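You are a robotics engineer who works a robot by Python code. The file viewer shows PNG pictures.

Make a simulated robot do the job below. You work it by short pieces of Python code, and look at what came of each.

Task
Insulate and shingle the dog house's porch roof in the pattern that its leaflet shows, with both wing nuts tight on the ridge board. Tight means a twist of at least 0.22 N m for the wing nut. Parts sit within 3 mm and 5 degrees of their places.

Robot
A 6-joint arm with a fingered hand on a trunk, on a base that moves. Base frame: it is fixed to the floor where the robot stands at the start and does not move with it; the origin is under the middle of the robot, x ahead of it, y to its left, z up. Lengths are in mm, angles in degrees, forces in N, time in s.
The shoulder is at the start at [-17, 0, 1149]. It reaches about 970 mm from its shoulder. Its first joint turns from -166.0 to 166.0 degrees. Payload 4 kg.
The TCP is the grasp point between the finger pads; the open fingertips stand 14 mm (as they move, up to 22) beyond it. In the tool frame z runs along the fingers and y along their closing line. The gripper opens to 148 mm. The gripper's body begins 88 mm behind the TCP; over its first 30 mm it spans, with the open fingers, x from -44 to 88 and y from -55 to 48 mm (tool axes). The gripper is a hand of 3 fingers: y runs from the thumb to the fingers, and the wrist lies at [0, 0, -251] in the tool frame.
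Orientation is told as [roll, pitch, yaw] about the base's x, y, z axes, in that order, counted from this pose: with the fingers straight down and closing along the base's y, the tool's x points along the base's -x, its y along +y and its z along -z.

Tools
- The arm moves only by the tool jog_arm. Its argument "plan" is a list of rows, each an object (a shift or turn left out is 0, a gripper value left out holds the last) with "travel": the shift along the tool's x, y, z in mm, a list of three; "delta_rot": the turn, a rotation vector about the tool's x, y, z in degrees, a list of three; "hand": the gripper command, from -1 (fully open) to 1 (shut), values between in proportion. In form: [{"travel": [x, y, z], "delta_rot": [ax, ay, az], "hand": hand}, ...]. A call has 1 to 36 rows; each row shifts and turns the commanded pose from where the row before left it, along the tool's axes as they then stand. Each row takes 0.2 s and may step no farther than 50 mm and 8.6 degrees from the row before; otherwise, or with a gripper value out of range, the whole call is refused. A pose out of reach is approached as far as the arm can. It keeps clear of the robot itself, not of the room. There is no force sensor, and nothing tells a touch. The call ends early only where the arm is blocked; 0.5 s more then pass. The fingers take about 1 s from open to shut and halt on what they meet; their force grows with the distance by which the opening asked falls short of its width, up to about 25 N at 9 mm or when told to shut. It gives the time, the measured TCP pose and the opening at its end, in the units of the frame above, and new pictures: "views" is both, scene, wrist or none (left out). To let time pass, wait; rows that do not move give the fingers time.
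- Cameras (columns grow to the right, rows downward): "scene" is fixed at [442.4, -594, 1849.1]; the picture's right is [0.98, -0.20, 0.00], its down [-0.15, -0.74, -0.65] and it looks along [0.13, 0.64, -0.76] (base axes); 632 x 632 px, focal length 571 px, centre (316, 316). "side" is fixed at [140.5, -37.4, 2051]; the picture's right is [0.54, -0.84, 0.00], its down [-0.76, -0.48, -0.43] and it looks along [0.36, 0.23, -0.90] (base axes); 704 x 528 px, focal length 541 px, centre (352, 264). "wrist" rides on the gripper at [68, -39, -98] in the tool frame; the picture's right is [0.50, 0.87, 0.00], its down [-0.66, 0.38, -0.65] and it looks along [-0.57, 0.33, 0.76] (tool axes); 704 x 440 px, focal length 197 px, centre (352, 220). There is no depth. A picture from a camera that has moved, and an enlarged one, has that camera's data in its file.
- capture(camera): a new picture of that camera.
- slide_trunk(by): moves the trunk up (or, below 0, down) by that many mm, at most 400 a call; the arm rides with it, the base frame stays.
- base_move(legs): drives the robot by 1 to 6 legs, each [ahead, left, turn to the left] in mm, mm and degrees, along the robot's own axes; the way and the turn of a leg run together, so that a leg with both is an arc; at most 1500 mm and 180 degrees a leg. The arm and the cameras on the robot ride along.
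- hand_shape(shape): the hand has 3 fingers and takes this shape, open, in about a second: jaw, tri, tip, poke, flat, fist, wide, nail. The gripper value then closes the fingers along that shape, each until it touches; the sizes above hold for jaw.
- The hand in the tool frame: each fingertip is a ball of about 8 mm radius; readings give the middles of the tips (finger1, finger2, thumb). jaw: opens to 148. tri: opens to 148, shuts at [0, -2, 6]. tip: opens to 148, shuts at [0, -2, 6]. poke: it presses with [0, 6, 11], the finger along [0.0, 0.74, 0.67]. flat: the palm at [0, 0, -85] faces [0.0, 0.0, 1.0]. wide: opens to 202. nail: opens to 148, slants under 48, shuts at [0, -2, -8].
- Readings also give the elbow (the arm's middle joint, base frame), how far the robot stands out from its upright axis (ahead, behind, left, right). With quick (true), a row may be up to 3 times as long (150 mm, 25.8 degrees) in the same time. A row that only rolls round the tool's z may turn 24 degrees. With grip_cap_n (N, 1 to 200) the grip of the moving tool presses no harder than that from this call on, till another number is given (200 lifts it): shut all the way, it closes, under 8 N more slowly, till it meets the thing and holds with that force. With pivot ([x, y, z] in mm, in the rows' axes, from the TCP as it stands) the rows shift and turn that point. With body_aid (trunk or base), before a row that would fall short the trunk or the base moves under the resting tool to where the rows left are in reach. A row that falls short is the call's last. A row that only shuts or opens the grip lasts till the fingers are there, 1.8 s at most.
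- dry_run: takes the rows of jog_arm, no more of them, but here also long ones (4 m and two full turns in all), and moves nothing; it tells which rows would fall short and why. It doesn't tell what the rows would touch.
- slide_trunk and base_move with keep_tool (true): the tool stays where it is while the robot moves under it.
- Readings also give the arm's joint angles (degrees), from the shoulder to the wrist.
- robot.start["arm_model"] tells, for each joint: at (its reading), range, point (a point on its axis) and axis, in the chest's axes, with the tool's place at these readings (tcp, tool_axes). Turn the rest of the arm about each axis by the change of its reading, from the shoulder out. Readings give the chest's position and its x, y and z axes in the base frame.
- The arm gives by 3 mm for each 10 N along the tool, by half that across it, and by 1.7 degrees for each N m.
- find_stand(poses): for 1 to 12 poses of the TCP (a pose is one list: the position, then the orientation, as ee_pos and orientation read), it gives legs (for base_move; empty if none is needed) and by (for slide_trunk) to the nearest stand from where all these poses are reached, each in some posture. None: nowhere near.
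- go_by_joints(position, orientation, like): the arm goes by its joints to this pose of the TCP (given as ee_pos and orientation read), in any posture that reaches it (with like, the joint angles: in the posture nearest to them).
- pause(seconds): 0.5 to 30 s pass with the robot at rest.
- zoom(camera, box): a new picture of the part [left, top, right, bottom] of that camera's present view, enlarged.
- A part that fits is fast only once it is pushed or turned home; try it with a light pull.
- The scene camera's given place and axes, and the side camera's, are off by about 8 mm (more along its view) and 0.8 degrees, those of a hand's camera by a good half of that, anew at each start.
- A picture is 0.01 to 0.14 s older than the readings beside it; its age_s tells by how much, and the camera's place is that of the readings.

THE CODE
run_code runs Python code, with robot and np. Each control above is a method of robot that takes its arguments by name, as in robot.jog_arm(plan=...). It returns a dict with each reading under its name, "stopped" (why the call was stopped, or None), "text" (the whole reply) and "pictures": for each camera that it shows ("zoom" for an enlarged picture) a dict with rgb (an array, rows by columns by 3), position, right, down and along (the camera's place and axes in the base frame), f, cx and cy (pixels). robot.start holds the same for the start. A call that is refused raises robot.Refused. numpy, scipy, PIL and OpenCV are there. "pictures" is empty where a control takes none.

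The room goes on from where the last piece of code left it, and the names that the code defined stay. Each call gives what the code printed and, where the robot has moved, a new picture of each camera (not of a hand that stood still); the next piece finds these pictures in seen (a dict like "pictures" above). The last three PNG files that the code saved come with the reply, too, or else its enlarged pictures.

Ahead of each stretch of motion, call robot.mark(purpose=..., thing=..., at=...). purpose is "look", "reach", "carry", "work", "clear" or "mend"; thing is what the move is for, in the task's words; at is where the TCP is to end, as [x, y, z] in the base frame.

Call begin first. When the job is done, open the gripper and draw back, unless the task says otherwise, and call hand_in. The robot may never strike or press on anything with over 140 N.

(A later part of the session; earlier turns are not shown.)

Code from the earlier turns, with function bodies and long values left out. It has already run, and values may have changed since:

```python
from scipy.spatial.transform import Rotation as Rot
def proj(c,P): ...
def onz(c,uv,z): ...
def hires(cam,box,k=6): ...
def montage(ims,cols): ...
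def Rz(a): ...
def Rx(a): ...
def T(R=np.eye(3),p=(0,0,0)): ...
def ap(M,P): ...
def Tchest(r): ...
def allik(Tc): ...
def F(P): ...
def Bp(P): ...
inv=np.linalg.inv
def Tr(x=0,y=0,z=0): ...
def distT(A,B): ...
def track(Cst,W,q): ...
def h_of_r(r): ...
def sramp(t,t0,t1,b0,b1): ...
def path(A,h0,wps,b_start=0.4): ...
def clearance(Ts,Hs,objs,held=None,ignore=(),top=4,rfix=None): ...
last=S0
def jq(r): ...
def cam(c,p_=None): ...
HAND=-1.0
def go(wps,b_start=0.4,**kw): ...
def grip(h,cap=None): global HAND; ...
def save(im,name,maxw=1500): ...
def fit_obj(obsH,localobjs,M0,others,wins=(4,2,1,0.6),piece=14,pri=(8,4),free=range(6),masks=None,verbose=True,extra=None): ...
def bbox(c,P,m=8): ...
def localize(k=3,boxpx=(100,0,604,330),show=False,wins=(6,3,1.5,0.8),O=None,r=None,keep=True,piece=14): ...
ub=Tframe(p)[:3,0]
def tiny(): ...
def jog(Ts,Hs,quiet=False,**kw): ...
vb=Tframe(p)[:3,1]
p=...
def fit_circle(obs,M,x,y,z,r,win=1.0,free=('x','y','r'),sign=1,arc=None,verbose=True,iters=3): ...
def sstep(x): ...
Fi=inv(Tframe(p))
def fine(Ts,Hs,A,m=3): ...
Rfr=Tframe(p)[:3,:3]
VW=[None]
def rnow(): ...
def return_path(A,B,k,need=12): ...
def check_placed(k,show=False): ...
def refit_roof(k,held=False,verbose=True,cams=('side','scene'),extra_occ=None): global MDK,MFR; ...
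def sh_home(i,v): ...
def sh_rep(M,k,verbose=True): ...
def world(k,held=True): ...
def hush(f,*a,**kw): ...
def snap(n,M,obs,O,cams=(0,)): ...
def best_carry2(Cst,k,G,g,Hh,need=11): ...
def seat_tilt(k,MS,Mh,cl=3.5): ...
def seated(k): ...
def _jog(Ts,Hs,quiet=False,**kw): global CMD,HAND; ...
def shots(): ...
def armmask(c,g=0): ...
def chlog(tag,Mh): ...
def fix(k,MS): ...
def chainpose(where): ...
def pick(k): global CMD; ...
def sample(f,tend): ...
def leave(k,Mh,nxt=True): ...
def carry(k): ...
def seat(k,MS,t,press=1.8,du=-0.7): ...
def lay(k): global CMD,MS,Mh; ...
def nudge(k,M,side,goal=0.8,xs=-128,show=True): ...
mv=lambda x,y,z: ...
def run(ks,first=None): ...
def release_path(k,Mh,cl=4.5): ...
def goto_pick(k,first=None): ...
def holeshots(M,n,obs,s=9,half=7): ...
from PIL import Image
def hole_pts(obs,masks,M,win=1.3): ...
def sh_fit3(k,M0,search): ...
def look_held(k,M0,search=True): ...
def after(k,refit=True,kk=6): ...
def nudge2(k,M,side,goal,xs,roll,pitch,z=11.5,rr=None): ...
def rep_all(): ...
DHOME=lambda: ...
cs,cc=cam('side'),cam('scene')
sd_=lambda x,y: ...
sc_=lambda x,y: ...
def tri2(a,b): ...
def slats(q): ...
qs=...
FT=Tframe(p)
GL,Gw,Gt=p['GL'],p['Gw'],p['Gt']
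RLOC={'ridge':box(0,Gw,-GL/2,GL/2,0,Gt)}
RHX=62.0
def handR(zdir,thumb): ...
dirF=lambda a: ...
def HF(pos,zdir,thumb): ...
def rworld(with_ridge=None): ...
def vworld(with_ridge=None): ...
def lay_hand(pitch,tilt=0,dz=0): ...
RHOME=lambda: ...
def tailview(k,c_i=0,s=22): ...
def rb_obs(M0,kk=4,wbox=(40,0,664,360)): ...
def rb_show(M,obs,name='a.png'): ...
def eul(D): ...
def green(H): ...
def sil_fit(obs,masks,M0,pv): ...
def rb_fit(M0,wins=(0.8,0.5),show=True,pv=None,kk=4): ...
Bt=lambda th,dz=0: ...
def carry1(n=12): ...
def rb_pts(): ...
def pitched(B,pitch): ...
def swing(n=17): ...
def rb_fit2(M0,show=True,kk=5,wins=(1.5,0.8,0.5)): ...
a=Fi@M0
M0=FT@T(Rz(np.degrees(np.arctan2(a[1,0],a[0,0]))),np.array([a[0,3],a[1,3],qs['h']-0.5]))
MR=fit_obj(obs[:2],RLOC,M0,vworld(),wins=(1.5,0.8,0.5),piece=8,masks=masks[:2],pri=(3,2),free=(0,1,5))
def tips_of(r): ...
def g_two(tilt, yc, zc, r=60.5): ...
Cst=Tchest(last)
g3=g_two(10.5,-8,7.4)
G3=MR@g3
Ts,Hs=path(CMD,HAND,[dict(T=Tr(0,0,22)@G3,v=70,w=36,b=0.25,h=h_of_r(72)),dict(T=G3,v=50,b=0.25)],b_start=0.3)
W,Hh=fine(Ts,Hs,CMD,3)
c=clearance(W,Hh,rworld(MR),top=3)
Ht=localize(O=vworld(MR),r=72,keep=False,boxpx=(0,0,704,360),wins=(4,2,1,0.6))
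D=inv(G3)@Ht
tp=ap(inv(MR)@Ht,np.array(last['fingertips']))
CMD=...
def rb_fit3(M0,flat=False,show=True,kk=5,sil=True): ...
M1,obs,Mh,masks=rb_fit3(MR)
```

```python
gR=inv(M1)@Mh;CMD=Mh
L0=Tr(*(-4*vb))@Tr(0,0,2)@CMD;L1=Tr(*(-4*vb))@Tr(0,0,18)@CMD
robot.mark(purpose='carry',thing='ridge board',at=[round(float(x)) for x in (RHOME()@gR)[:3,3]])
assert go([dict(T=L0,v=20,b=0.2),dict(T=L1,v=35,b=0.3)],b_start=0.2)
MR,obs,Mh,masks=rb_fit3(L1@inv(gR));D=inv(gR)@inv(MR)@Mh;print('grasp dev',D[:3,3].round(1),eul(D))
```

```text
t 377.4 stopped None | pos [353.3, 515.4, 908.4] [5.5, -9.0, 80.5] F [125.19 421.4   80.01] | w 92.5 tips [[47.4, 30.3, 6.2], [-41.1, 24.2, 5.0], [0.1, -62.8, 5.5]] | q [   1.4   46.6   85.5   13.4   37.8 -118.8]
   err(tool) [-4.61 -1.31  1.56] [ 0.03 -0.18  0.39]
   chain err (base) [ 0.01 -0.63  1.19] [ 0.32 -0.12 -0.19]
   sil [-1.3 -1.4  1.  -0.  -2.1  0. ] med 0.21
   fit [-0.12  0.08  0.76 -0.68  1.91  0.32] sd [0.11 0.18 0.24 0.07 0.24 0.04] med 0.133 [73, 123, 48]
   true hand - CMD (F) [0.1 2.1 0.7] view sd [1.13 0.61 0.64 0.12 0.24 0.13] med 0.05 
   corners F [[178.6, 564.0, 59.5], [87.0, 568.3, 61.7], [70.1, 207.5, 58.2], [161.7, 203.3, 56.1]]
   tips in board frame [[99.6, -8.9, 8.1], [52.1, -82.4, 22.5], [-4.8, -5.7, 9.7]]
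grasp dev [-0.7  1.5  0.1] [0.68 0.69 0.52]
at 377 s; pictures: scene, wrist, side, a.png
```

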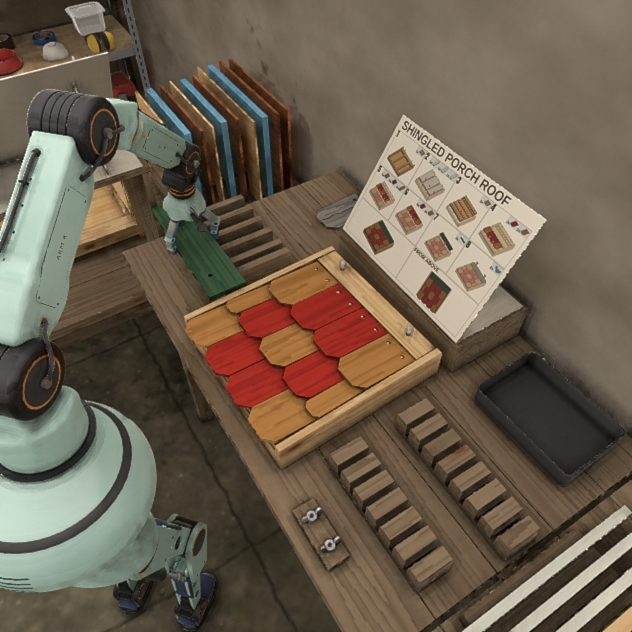

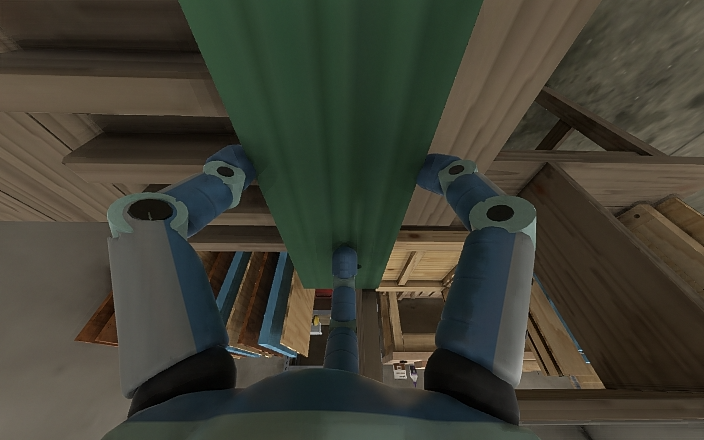

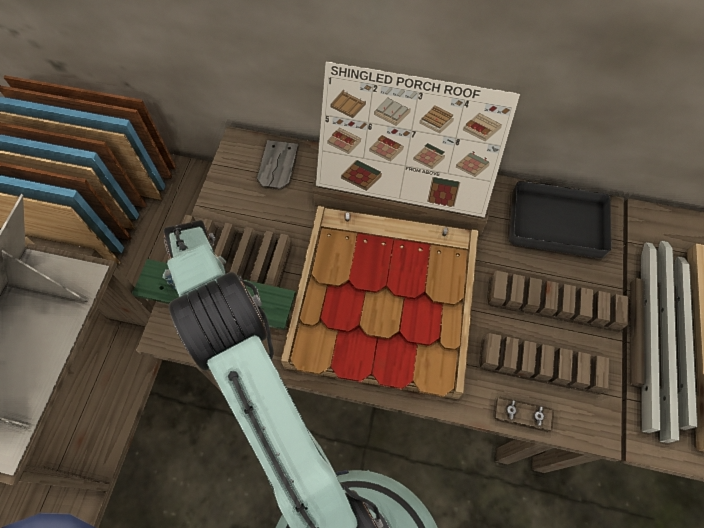

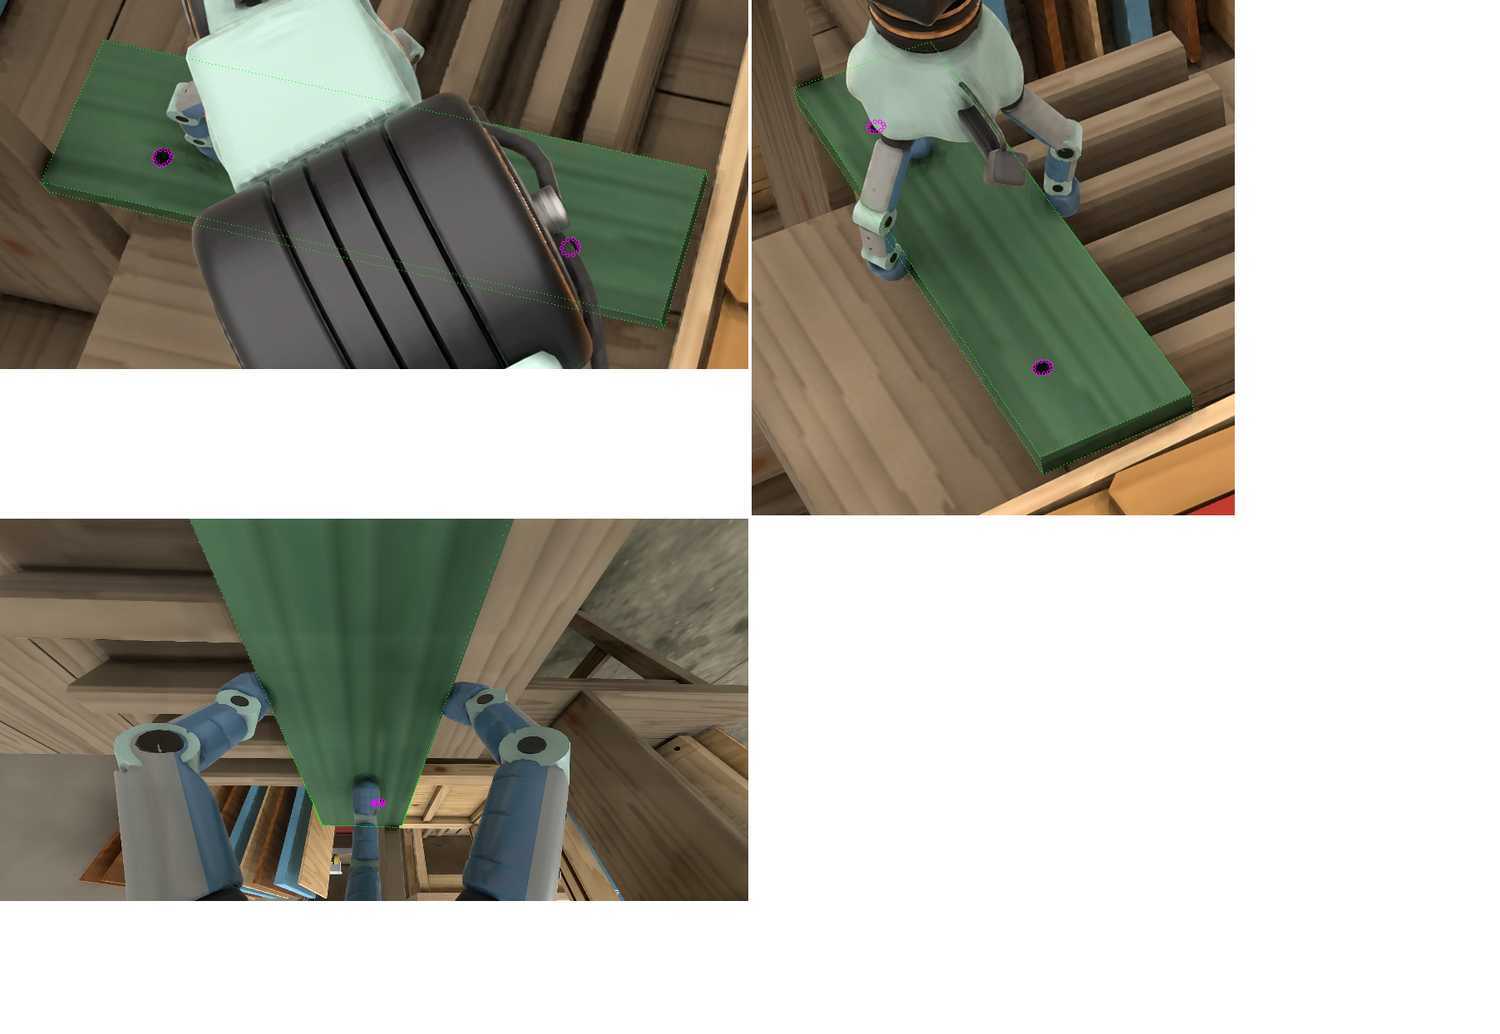

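```python
gR=inv(MR)@Mh;CMD=Mh
cB=np.array([Gw/2,0,0.]);Bend=Tr(0,0,37)@RHOME();P0=F(ap(MR,cB));P1=F(ap(Bend,cB));print(P0,P1)
def carry2(n):
    out=[];a0=np.degrees(np.arctan2(*(Fi@MR)[[1,0],0]))%360;Rres=(Fi@MR)[:3,:3]@Rz(-a0)
    tl=Rot.from_matrix(Rz(-a0)@(Fi@MR)[:3,:3]).as_rotvec()
    for i in range(1,n+1):
        s=i/n;sy=float(sramp(s,0.12,0.86,0.12,0.14));sv=float(sramp(s,0.1,0.8,0.14,0.3));su=sstep(np.clip((s-0.52)/0.48,0,1));sz=sstep(min(1,s/0.16))
        P=np.array([P0[0]+35*sstep(min(1,s/0.4))*(1-su)+(P1[0]-P0[0])*su,P0[1]+(P1[1]-P0[1])*sv,P0[2]+(88-P0[2])*sz+(P1[2]-88)*sstep(np.clip((s-0.45)/0.3,0,1))])
        R=Rz(a0*(1-sy))@Rot.from_rotvec(tl*(1-sstep(min(1,s/0.3)))).as_matrix();out.append(FT@T(R,P-R@cB))
    out[-1]=Bend;return out
Bs=carry2(30);Ts=[B@gR for B in Bs];st=np.array([distT(a,b) for a,b in zip([CMD]+Ts[:-1],Ts)]);print(st.round(0).T)
W,Hh=fine(Ts,[HAND]*99,CMD,3);c=clearance(W[4:],Hh[4:],rworld(),held=ap(inv(gR),rb_pts()),rfix=60,top=7);print(c)
Q=track(Tchest(last),Ts,jq(last));print(Q.round(0)[[0,8,16,24,-1]],np.abs(np.diff(Q,axis=0)).max(0).round(0))
```

```text
[124.35 385.76  58.87] [360.61  -0.09  94.73]
[[ 3.  8. 12. 15. 18. 21. 22. 22. 22. 23. 23. 23. 23. 23. 23. 23. 24. 24. 26. 26. 25. 24. 23. 21. 19. 17. 14. 12.  8.  3.]
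 [ 0.  0.  2.  4.  6.  8.  8.  8.  8.  8.  8.  8.  8.  8.  8.  8.  8.  8.  8.  8.  8.  8.  8.  8.  6.  5.  3.  1.  0.  0.]]
[(('held', 'shelfP'), (4.4, 0)), (('held', 'railL'), (4.7, 0)), (('held', 'stud0'), (9.7, 74)), (('held', 'stud1'), (9.7, 63)), (('held', 'onF3'), (15.6, 5)), (('hand', 'leaf'), (16.6, 85, 0)), (('held', 'onF6'), (19.9, 3))]
[[   1.   46.   86.   13.   38. -118.]
 [  11.   39.   96.    4.   31.  -78.]
 [  26.   35.  105.   -9.   30.  -18.]
 [  40.   51.   71.   -9.   55.   27.]
 [  41.   62.   49.   -8.   67.   32.]] [2. 3. 6. 2. 4. 8.]
at 377 s; pictures: none, as the robot has not moved
```

```python
robot.mark(purpose='carry',thing='ridge board',at=[round(float(x)) for x in (RHOME()@gR)[:3,3]])
assert jog(Ts,[HAND]*len(Ts))
MR,obs,Mh,masks=rb_fit3(Bend);D=inv(gR)@inv(MR)@Mh;print('grasp dev',D[:3,3].round(1),eul(D))
def rb_rep(M):
    D=inv(RHOME())@M;hs=np.array([ap(D,np.array([RHX,y,0]))-[RHX,y,0] for y in (120,-120)]);print('   holes off (L,R)',hs.round(2).tolist(),'rot',eul(D));return hs
rb_rep(MR)
```

```text
t 384.0 stopped None | pos [751.8, 185.5, 941.8] [4.1, -8.7, -96.4] F [367.66 -35.6  113.41] | w 92.5 tips [[48.0, 29.9, 5.9], [-40.4, 22.9, 6.0], [0.3, -62.6, 6.1]] | q [41.1 63.  46.6 -7.6 68.4 31.6]
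   err(tool) [0.69 2.46 3.81] [-0.15  0.14 -0.03]
   chain err (base) [-0.06 -3.45  0.4 ] [ 0.11 -0.33  0.05]
   sil [ 3.2 -1.2 -3.2  0.2  4.   0.3] med 0.15
   fit [-0.34 -0.29 -1.33  0.2  -2.36  0.02] sd [0.03 0.06 0.05 0.02 0.06 0.02] med 0.049 [98, 138, 54]
   true hand - CMD (F) [ 1.  -0.8 -2.5] view sd [0.56 0.43 0.37 0.09 0.04 0.03] med 0.06 
   corners F [[318.1, -182.4, 92.4], [409.7, -181.9, 89.7], [407.8, 179.3, 92.0], [316.2, 178.8, 94.7]]
   tips in board frame [[97.8, -7.6, 10.0], [48.9, -80.6, 22.0], [-6.2, -4.9, 7.5]]
grasp dev [-0.4 -2.2 -0.4] [-1.73  0.5   0.47]
   holes off (L,R) [[1.61, -1.37, 34.73], [3.03, -1.36, 33.19]] rot [0.37 1.68 0.35]
at 384 s; pictures: scene, wrist, side, a.png
```

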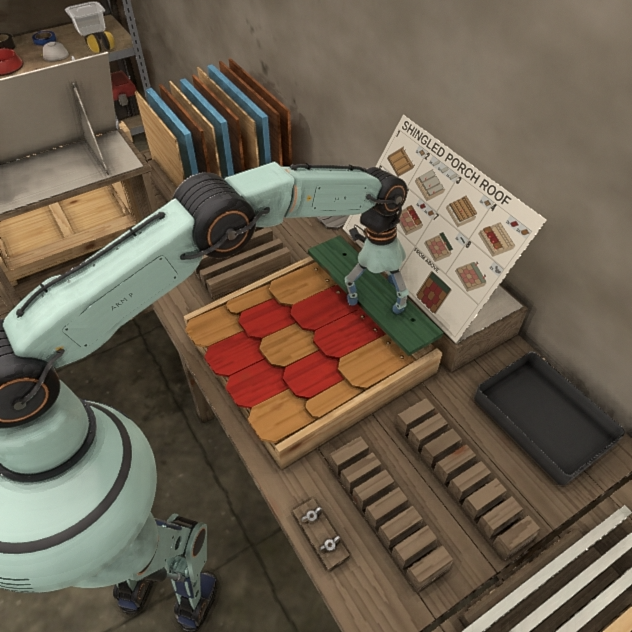

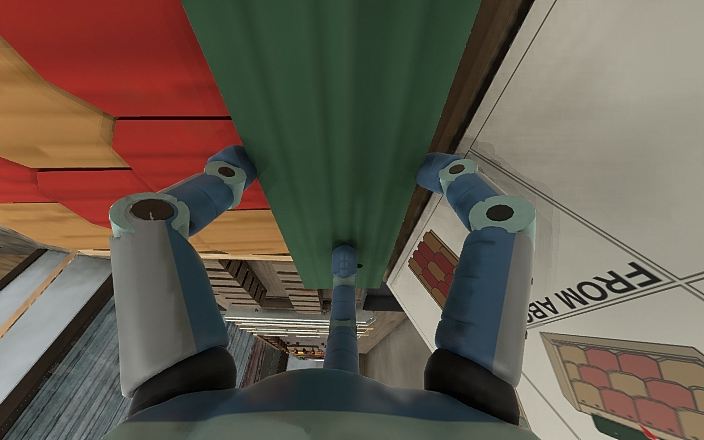

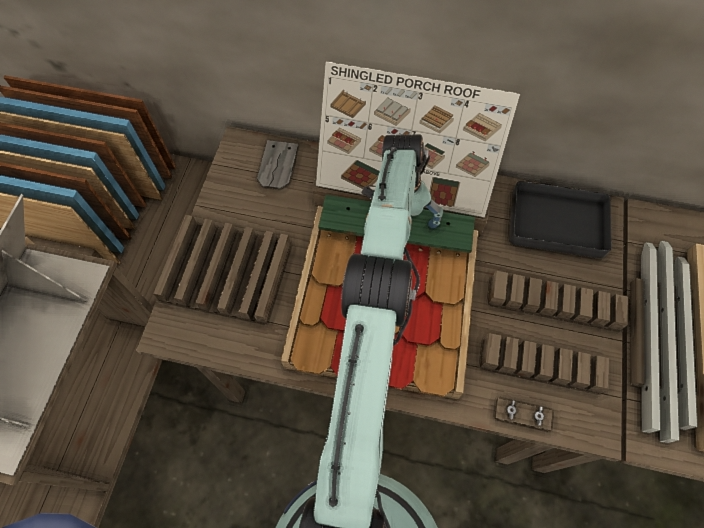

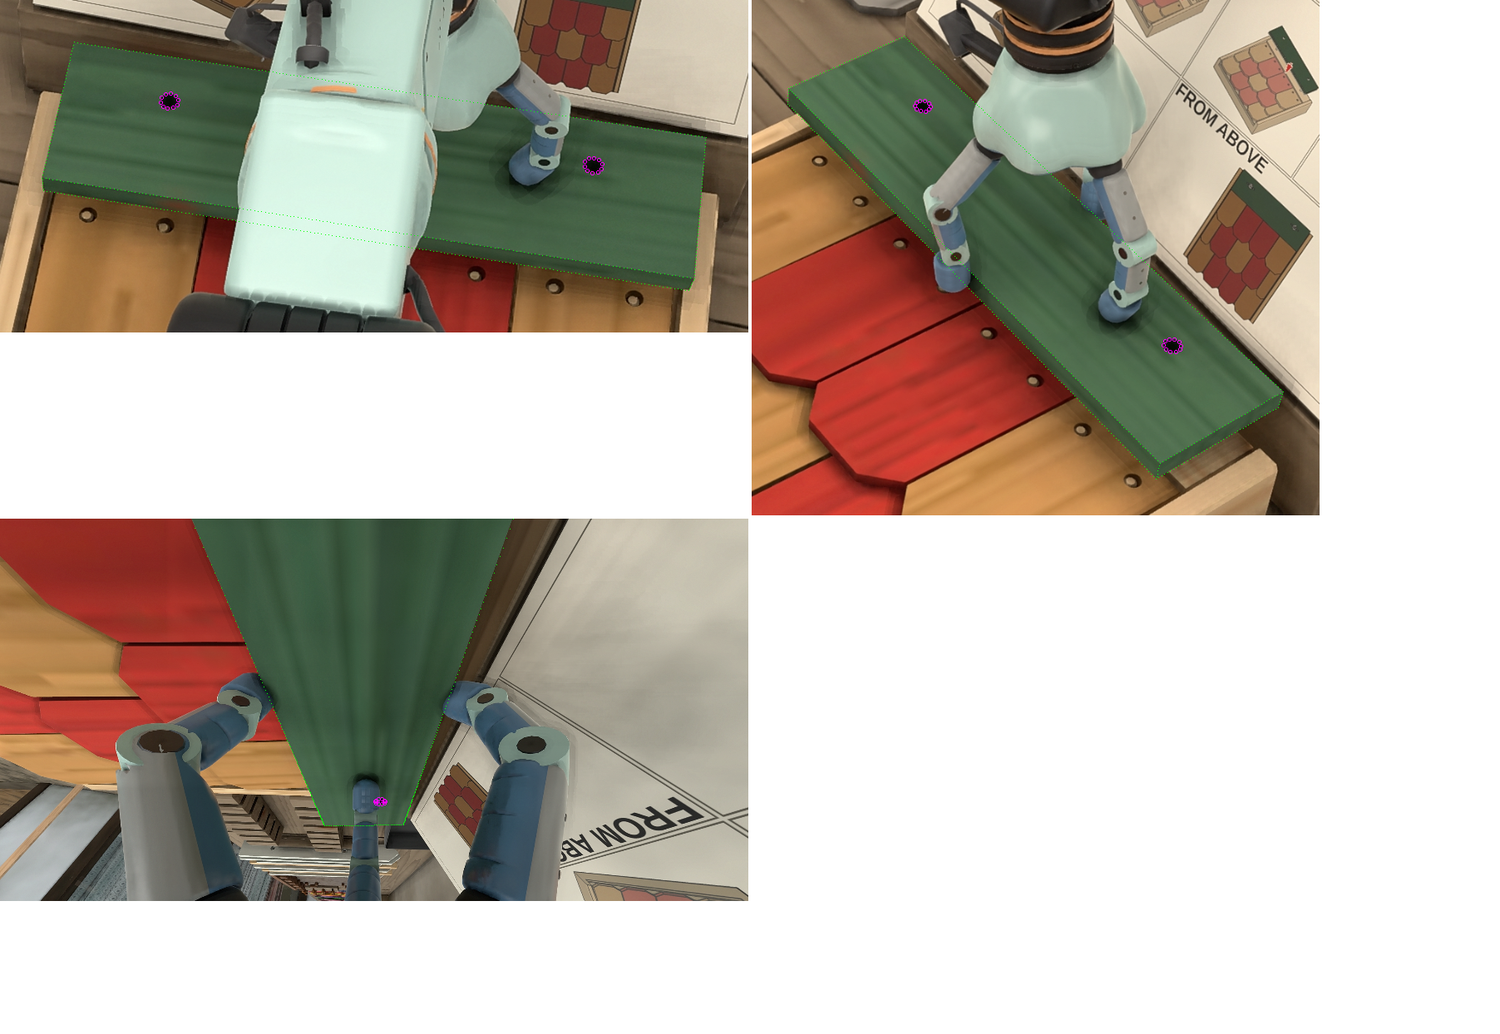

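```python
def rb_holes(M,obs,masks):
    out=[]
    for y in (120,-120):
        ob=[o for o,m in zip(obs[:2],masks[:2]) if not m(proj(o[1],ap(M,np.array([[RHX,y,Gt]]))))] or obs[:2]
        q=fit_circle(obs[:2],M,RHX,y,Gt,5,win=1.0,free='xyz',verbose=False,iters=4);out.append(ap(M,np.array([q['x'],q['y'],q['z']])))
    return out
def rb_fine(M0,show=False):
    V=ap(M0,RLOC['ridge']);obs=[(hires(c,bbox(cam(c),V,10),k=6),cam(c)) for c in ('side','scene')];masks=[armmask(c,4) for H,c in obs]
    hp=rb_holes(M0,obs,masks);ex=lambda M:np.concatenate([(ap(M,np.array([RHX,y,Gt]))-P)*4 for y,P in zip((120,-120),hp)])
    M=fit_obj(obs,RLOC,M0,vworld(),wins=(1.0,0.6,0.4),piece=8,masks=masks,pri=(3,2),extra=ex)
    print('   hole tops vs home',[(ap(inv(RHOME()),P)-[RHX,y,Gt]).round(2).tolist() for y,P in zip((120,-120),hp)]);rb_rep(M)
    if show:rb_show(M,obs)
    else:tiny()
    return M,obs
MR,obs2=rb_fine(MR)
Bt1=Tr(0,0,29.6)@RHOME();Dm=Bt1@inv(MR);Tg=Dm@CMD;print((F(Tg[:3,3])-F(CMD[:3,3])).round(1),np.degrees(Rot.from_matrix(Rfr.T@Dm[:3,:3]@Rfr).as_rotvec()).round(2))
robot.mark(purpose='carry',thing='ridge board',at=[round(float(x)) for x in (Tr(0,0,-27)@Tg)[:3,3]])
assert go([dict(T=Tg,v=12,w=4,b=0.25)],b_start=0.25,quiet=True)
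MR,obs2=rb_fine(Bt1,show=True)
```

```text
fit [ 0.35  0.03 -0.5  -0.1  -0.11 -0.05] sd [0.07 0.06 0.12 0.03 0.07 0.02] med 0.032 [98, 136]
   hole tops vs home [[2.26, -1.44, 34.09], [3.47, -1.27, 32.98]]
   holes off (L,R) [[2.04, -1.39, 34.14], [3.27, -1.38, 33.01]] rot [0.27 1.57 0.3 ]
[-3.4  1.6 -4.2] [-0.27 -1.57 -0.3 ]
   fit [-0.02  1.01  0.53  0.26  0.27 -0.23] sd [0.07 0.06 0.12 0.03 0.07 0.02] med 0.030 [97, 137]
   hole tops vs home [[0.41, 0.75, 30.29], [-0.64, 0.9, 29.3]]
   holes off (L,R) [[0.46, 0.77, 30.38], [-0.5, 0.77, 29.3]] rot [ 0.26  0.27 -0.23]
at 385 s; pictures: scene, wrist, side, a.png
```

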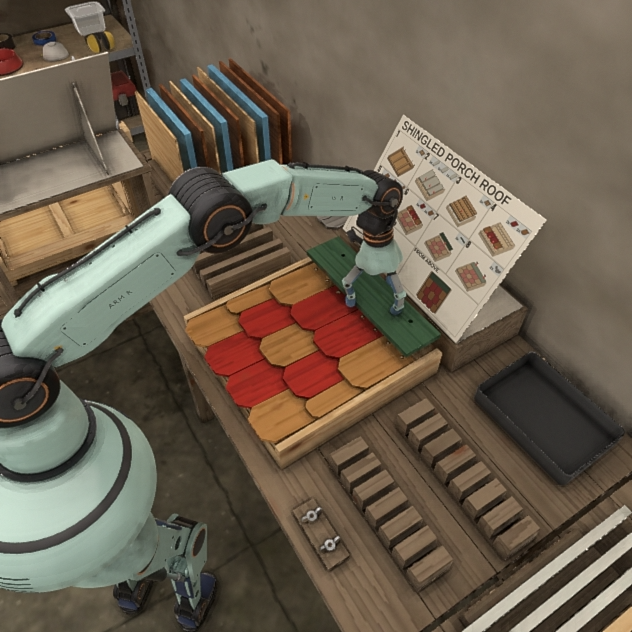

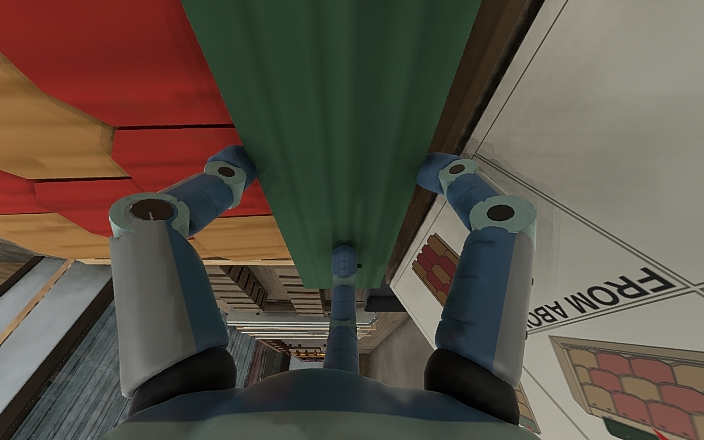

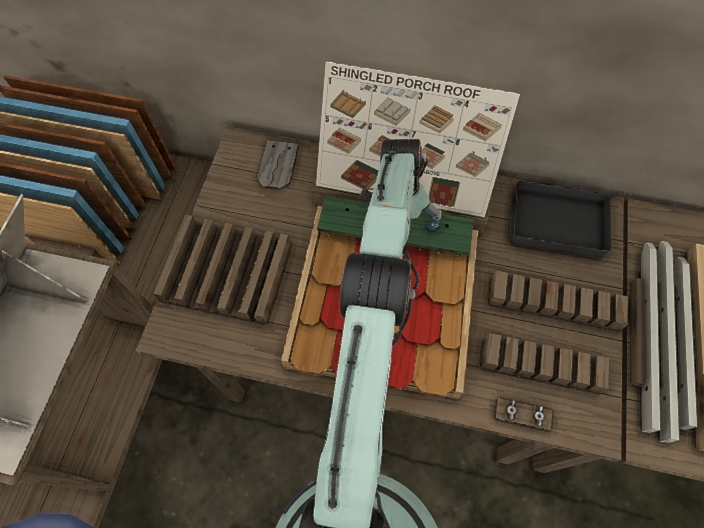

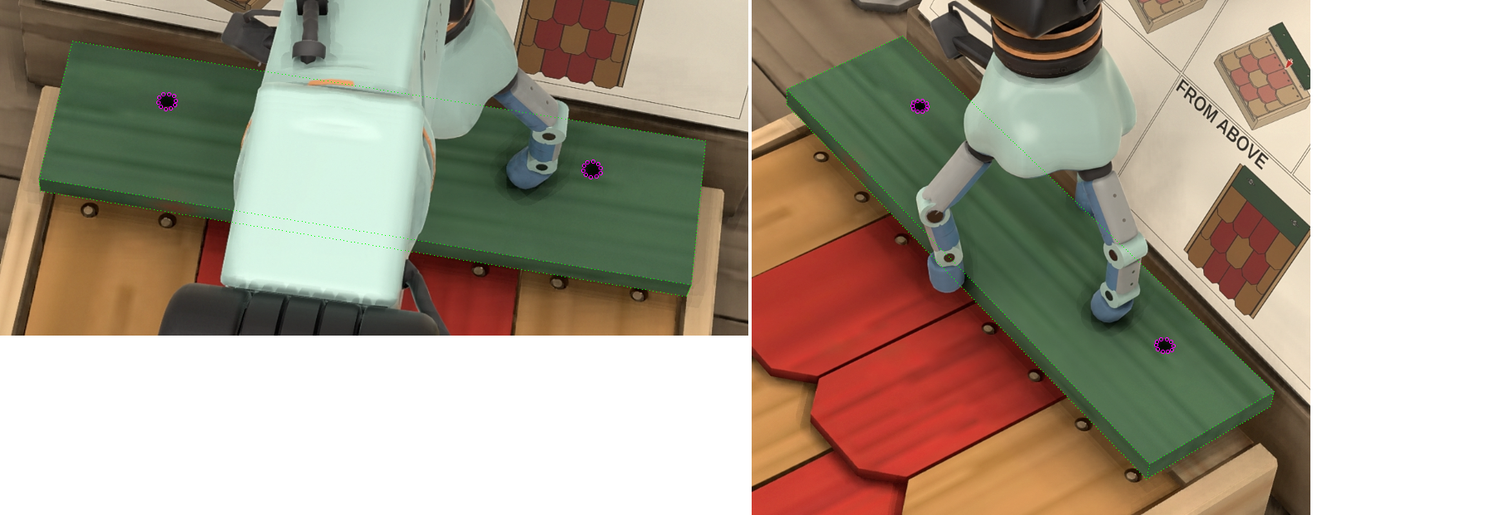

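```python
c0=ap(MR,np.array([RHX,0,0.]));Dm=Tr(*(-0.6*vb))@Tr(*c0)@T(Rz(0.15))@Tr(*(-c0));T1=Tr(0,0,-2)@Dm@CMD;T2=Tr(0,0,-11)@Dm@CMD
assert go([dict(T=T1,v=12,b=0.2),dict(T=T2,v=18,b=0.2)],b_start=0.2,quiet=True)
MR,obs2=rb_fine(Tr(0,0,-11)@Dm@MR,show=True);print(last['fingertips'])
```

```text
fit [-0.3   0.95  0.48 -0.36  0.17 -0.25] sd [0.07 0.06 0.12 0.03 0.07 0.02] med 0.020 [97, 136]
   hole tops vs home [[0.37, 1.02, 18.78], [-1.1, 1.07, 19.37]]
   holes off (L,R) [[0.36, 0.85, 18.92], [-0.99, 0.86, 19.35]] rot [-0.1   0.44 -0.32]
[[48.0, 29.9, 5.9], [-40.8, 23.1, 6.2], [-0.4, -61.9, 5.0]]
at 387 s; pictures: scene, wrist, side, a.png
```

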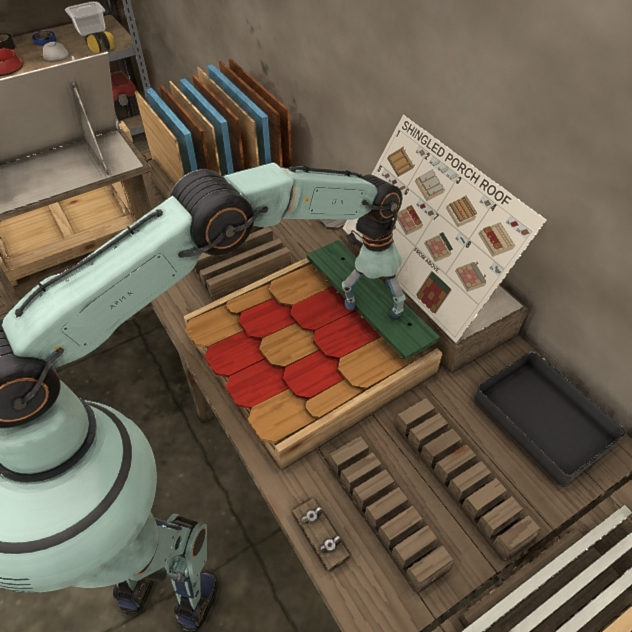

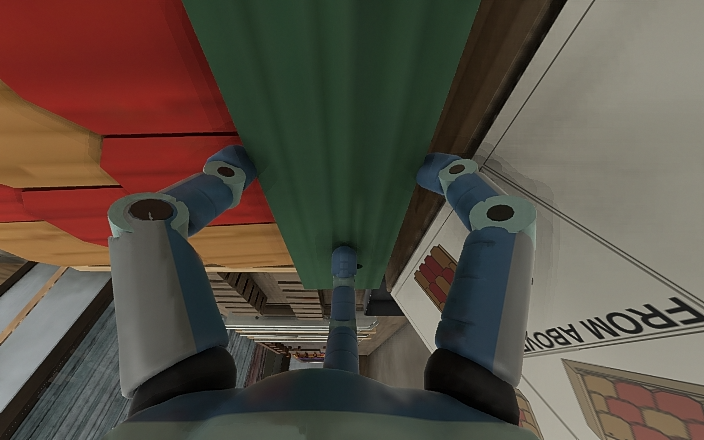

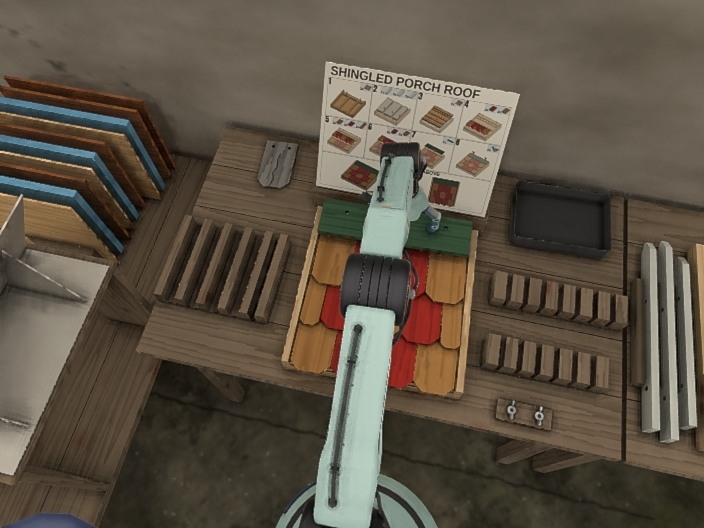

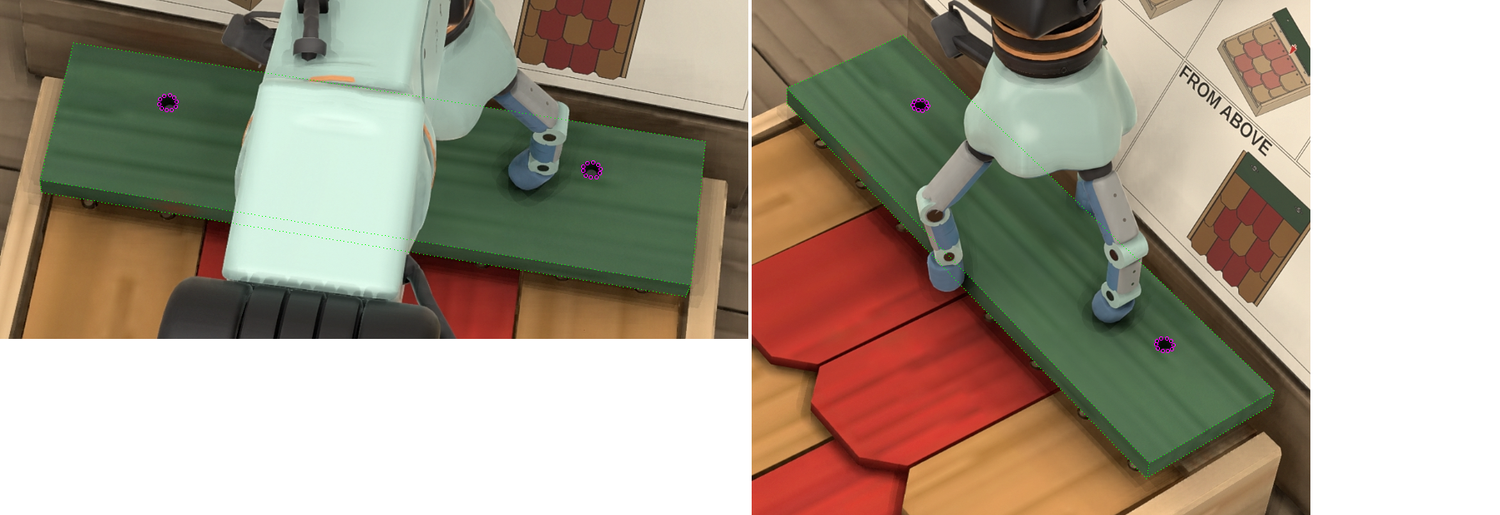

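```python
c0=ap(MR,np.array([RHX,0,0.]));Dm=Tr(*(-1.1*vb+0.3*ub))@Tr(*c0)@T(Rz(0.35))@Tr(*(-c0));T1=Tr(0,0,-7)@Dm@CMD;T2=Tr(0,0,-19)@Dm@CMD
assert go([dict(T=T1,v=22,b=0.2),dict(T=T2,v=22,b=0.3)],b_start=0.2,quiet=True)
MR,obs2=rb_fine(Tr(0,0,-19)@Dm@MR,show=True);print(last['fingertips'])
```

```text
fit [ 1.11  0.87 -1.55 -0.03 -0.44  0.05] sd [0.1  0.09 0.17 0.05 0.09 0.03] med 0.061 [94, 130]
   hole tops vs home [[0.15, 0.37, -1.91], [0.54, 0.46, -1.27]]
   holes off (L,R) [[0.91, 0.68, -1.24], [1.25, 0.68, -0.67]] rot [-0.13  0.    0.08]
[[48.0, 29.9, 5.9], [-40.1, 22.9, 5.8], [0.2, -61.8, 5.7]]
at 388 s; pictures: scene, wrist, side, a.png
```

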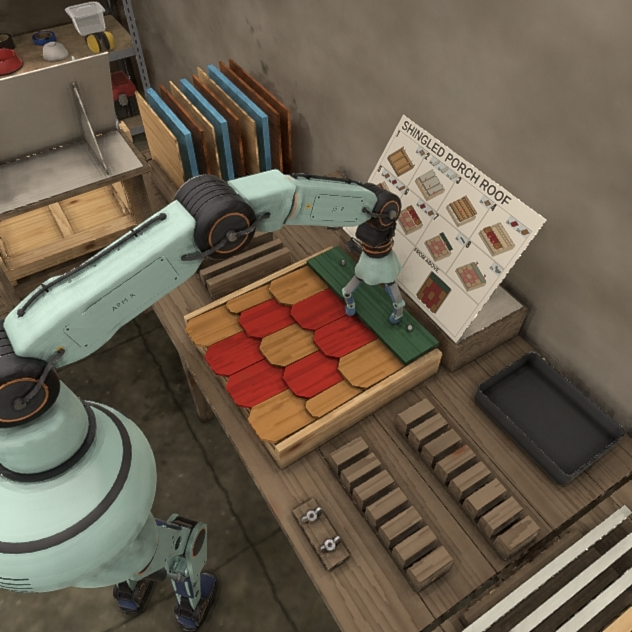

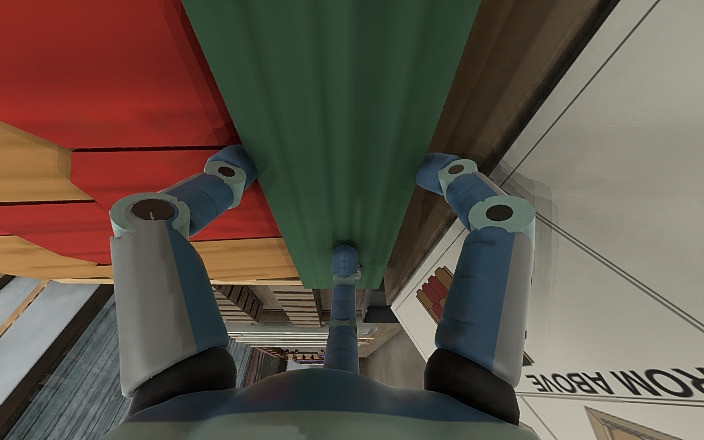

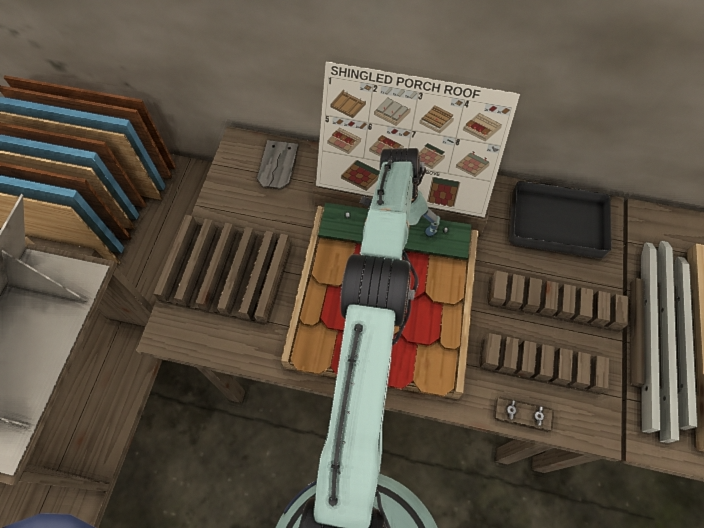

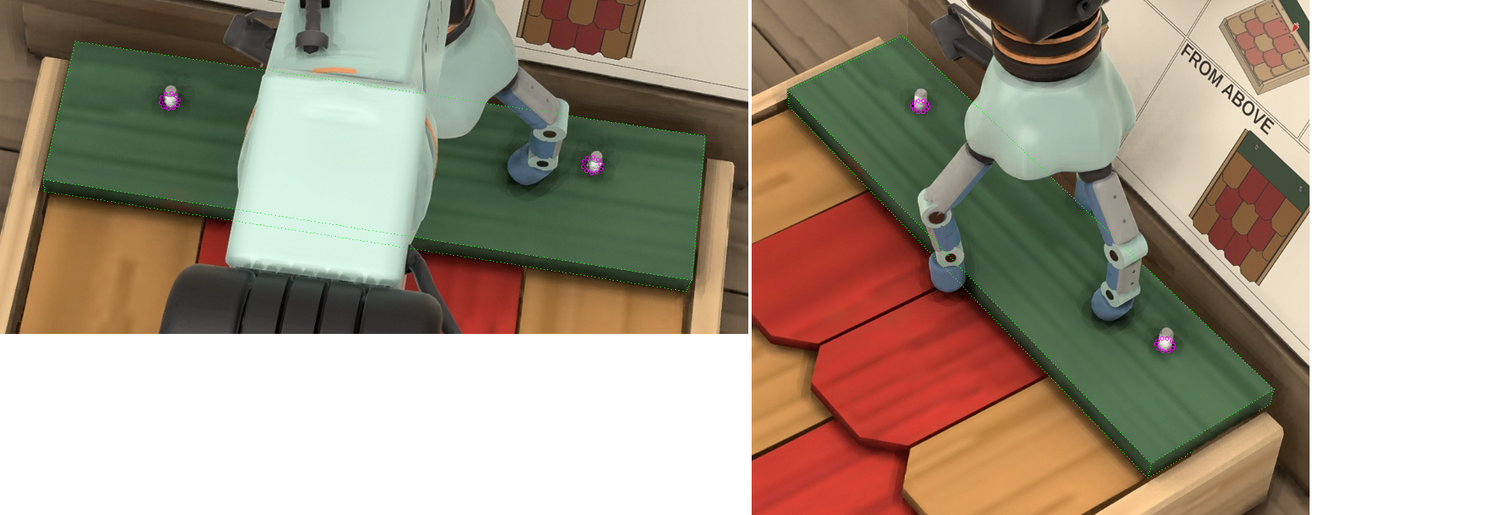

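```python
masks=[armmask(c,4) for H,c in obs2]
MR=fit_obj(obs2,RLOC,RHOME(),vworld(),wins=(1.0,0.6,0.4),piece=8,masks=masks,pri=(3,2));rb_rep(MR)
ims=[];NO=[]
for cn in ('side','scene'):
    c=cam(cn)
    for v in (-315.5,-375.7):
        u=proj(c,Bp([-8.5,v,12])[None])[0];b=(int(u[0])-16,int(u[1])-16,int(u[0])+16,int(u[1])+16);H=hires(cn,b,k=6);NO.append((H,c))
        ims.append(Image.fromarray(H['img']).resize((768,768),Image.BICUBIC))
save(montage(ims,2),'a.png')
H=hires('side',(486,140,512,162),k=6);Image.fromarray((255*(H['img']/255.)**0.7).astype(np.uint8)).resize((1040,880),Image.BICUBIC).save('b.png')
```

```text
fit [0.17 0.1  0.71 0.03 0.06 0.17] sd [0.09 0.07 0.15 0.03 0.07 0.02] med 0.043 [95, 137]
   holes off (L,R) [[-0.19, 0.29, 0.71], [0.53, 0.29, 0.58]] rot [0.03 0.06 0.17]
at 388 s; pictures: a.png, b.png
```

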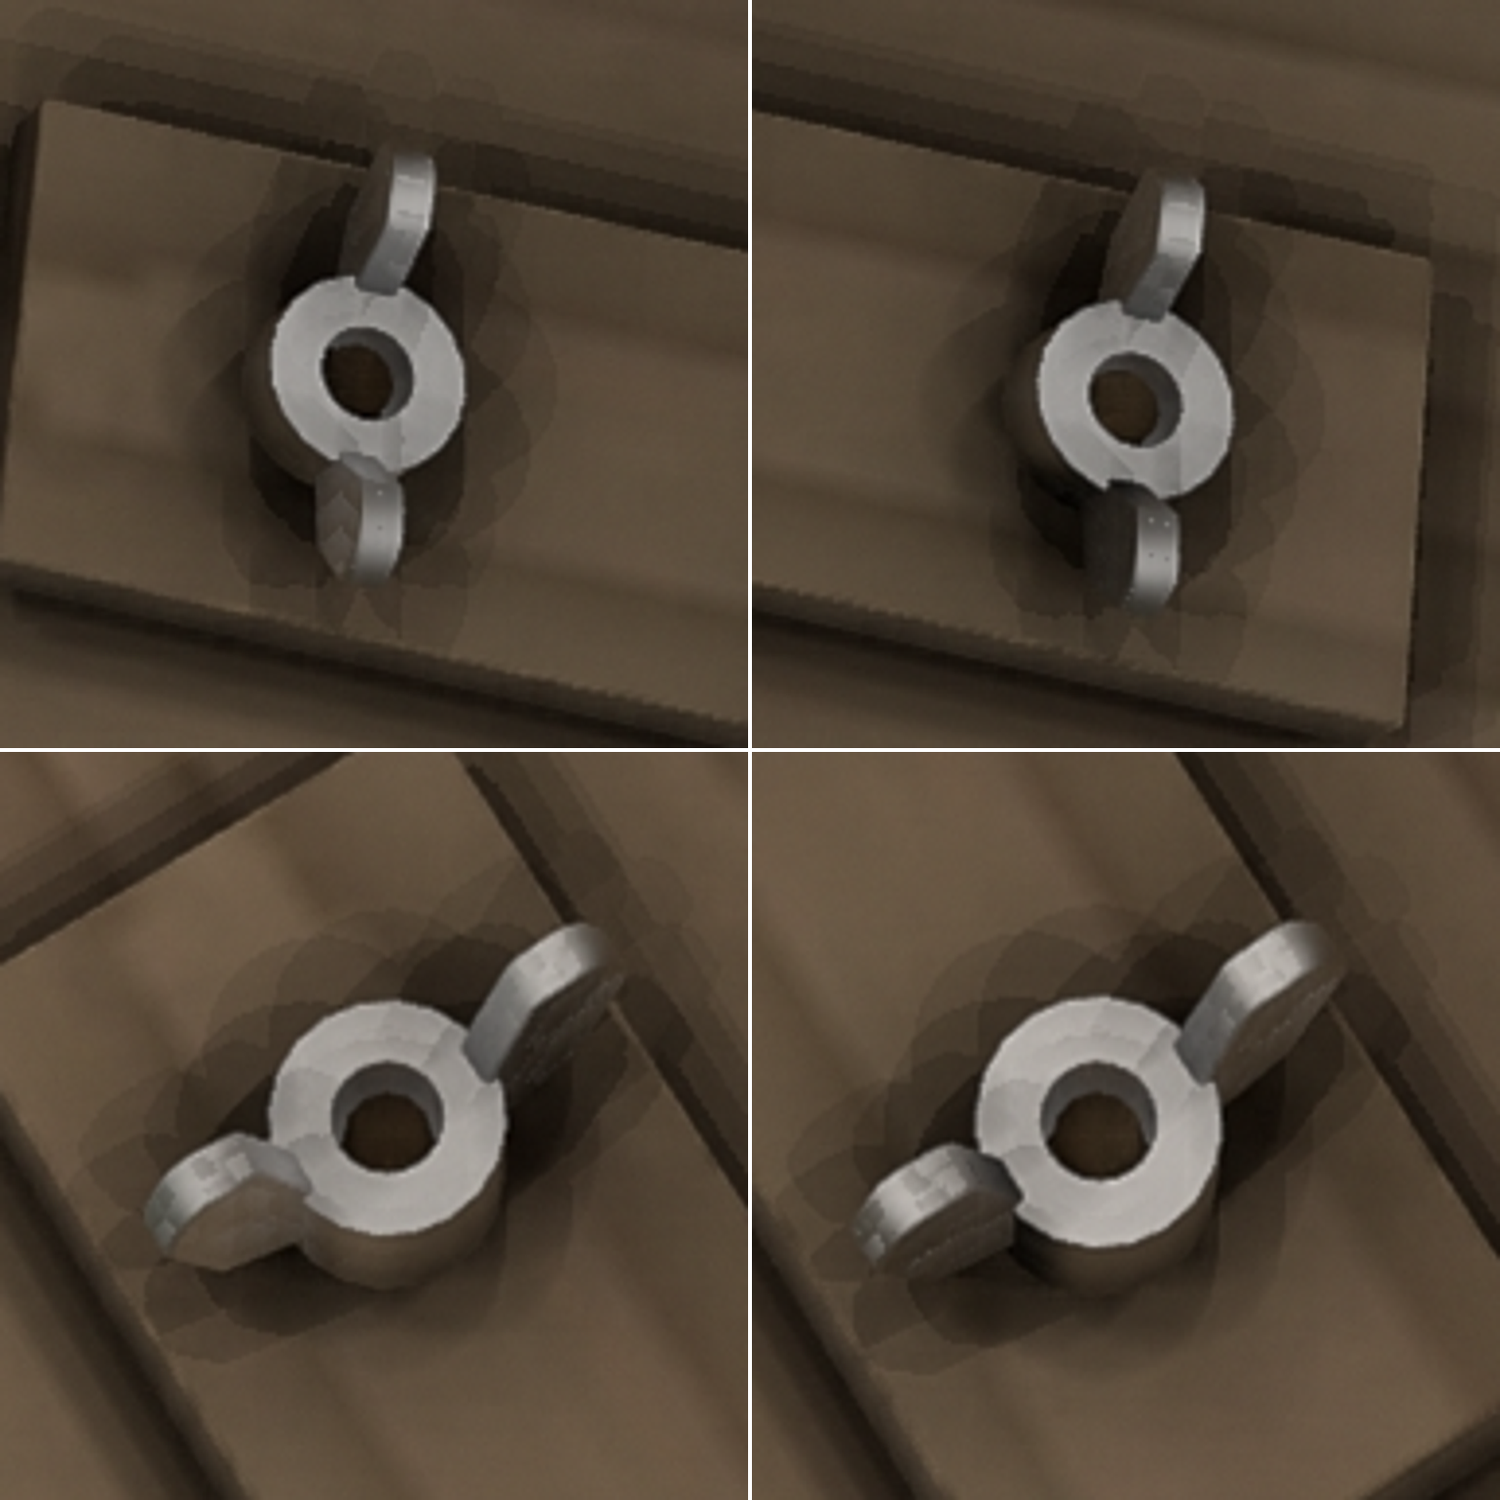

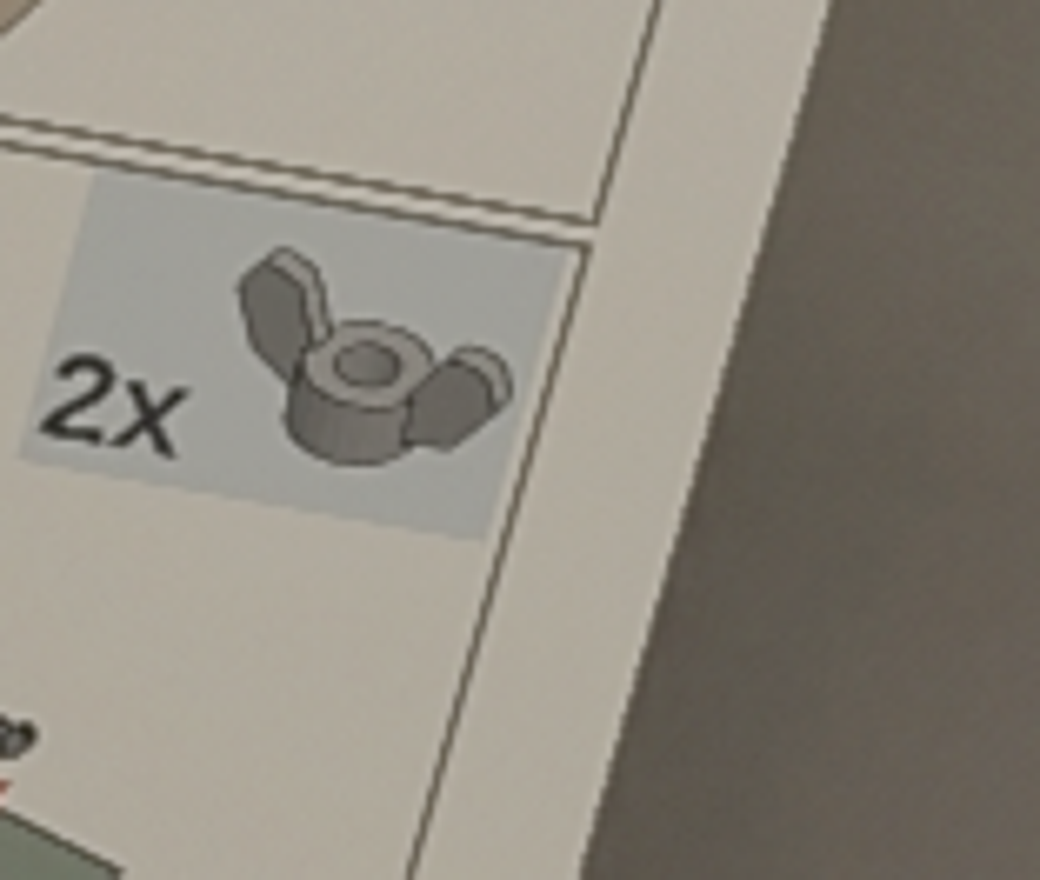

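```python
NUT=[]
for j,(u0,v0) in enumerate(((-7.5,-315.5),(-10,-375.7))):
    ob=[NO[j],NO[2+j]]
    qo=fit_circle(ob,FT,u0,v0,14,10,win=1.2,free='xyzr',sign=-1,iters=4);qi=fit_circle(ob,FT,qo['x'],qo['y'],qo['z'],4.6,win=0.8,free='xyzr',sign=1,iters=4);NUT.append((qo,qi))
def px(j,cn,x,y):
    H=NO[(0 if cn=='side' else 2)+j][0];s=32/748.;return np.array([H['x0']+(x-(752 if j else 0))*s,H['y0']+(y-(752 if cn=='scene' else 0))*s])
print('tray corner',F(onz(cs,px(0,'side',44,101),p['zt'])),F(onz(cs,px(1,'side',1433,259),p['zt'])),F(onz(cs,px(1,'side',1406,722),p['zt'])))
for z in (-2,0,2,4): print(z,F(onz(cs,px(1,'side',1433,259),p['zt']+z)).round(1),F(onz(cs,px(0,'side',44,101),p['zt']+z)).round(1))
H=hires('scene',(284,490,360,576),k=6);Image.fromarray((255*(H['img']/255.)**0.7).astype(np.uint8)).resize((912,1032),Image.BICUBIC).save('a.png')
H=hires('side',(490,392,560,438),k=6);Image.fromarray((255*(H['img']/255.)**0.7).astype(np.uint8)).resize((840,552),Image.BICUBIC).save('b.png')
```

```text
circle {'x': -7.46, 'y': -314.21, 'z': 14.14, 'r': 9.09} med 0.030
   circle {'x': -7.47, 'y': -314.2, 'z': 14.22, 'r': 4.16} med 0.021
   circle {'x': -10.06, 'y': -374.1, 'z': 14.08, 'r': 9.11} med 0.026
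   circle {'x': -10.08, 'y': -374.09, 'z': 14.22, 'r': 4.17} med 0.020
tray corner [  15.98 -286.02    0.  ] [  11.17 -405.65    0.  ] [ -32.09 -404.02    0.  ]
-2 [  11.7 -406.3   -2. ] [  16.5 -286.5   -2. ]
0 [  11.2 -405.6    0. ] [  16. -286.    0.]
2 [  10.7 -405.     2. ] [  15.5 -285.6    2. ]
4 [  10.2 -404.4    4. ] [  15.  -285.1    4. ]
at 388 s; pictures: a.png, b.png
```

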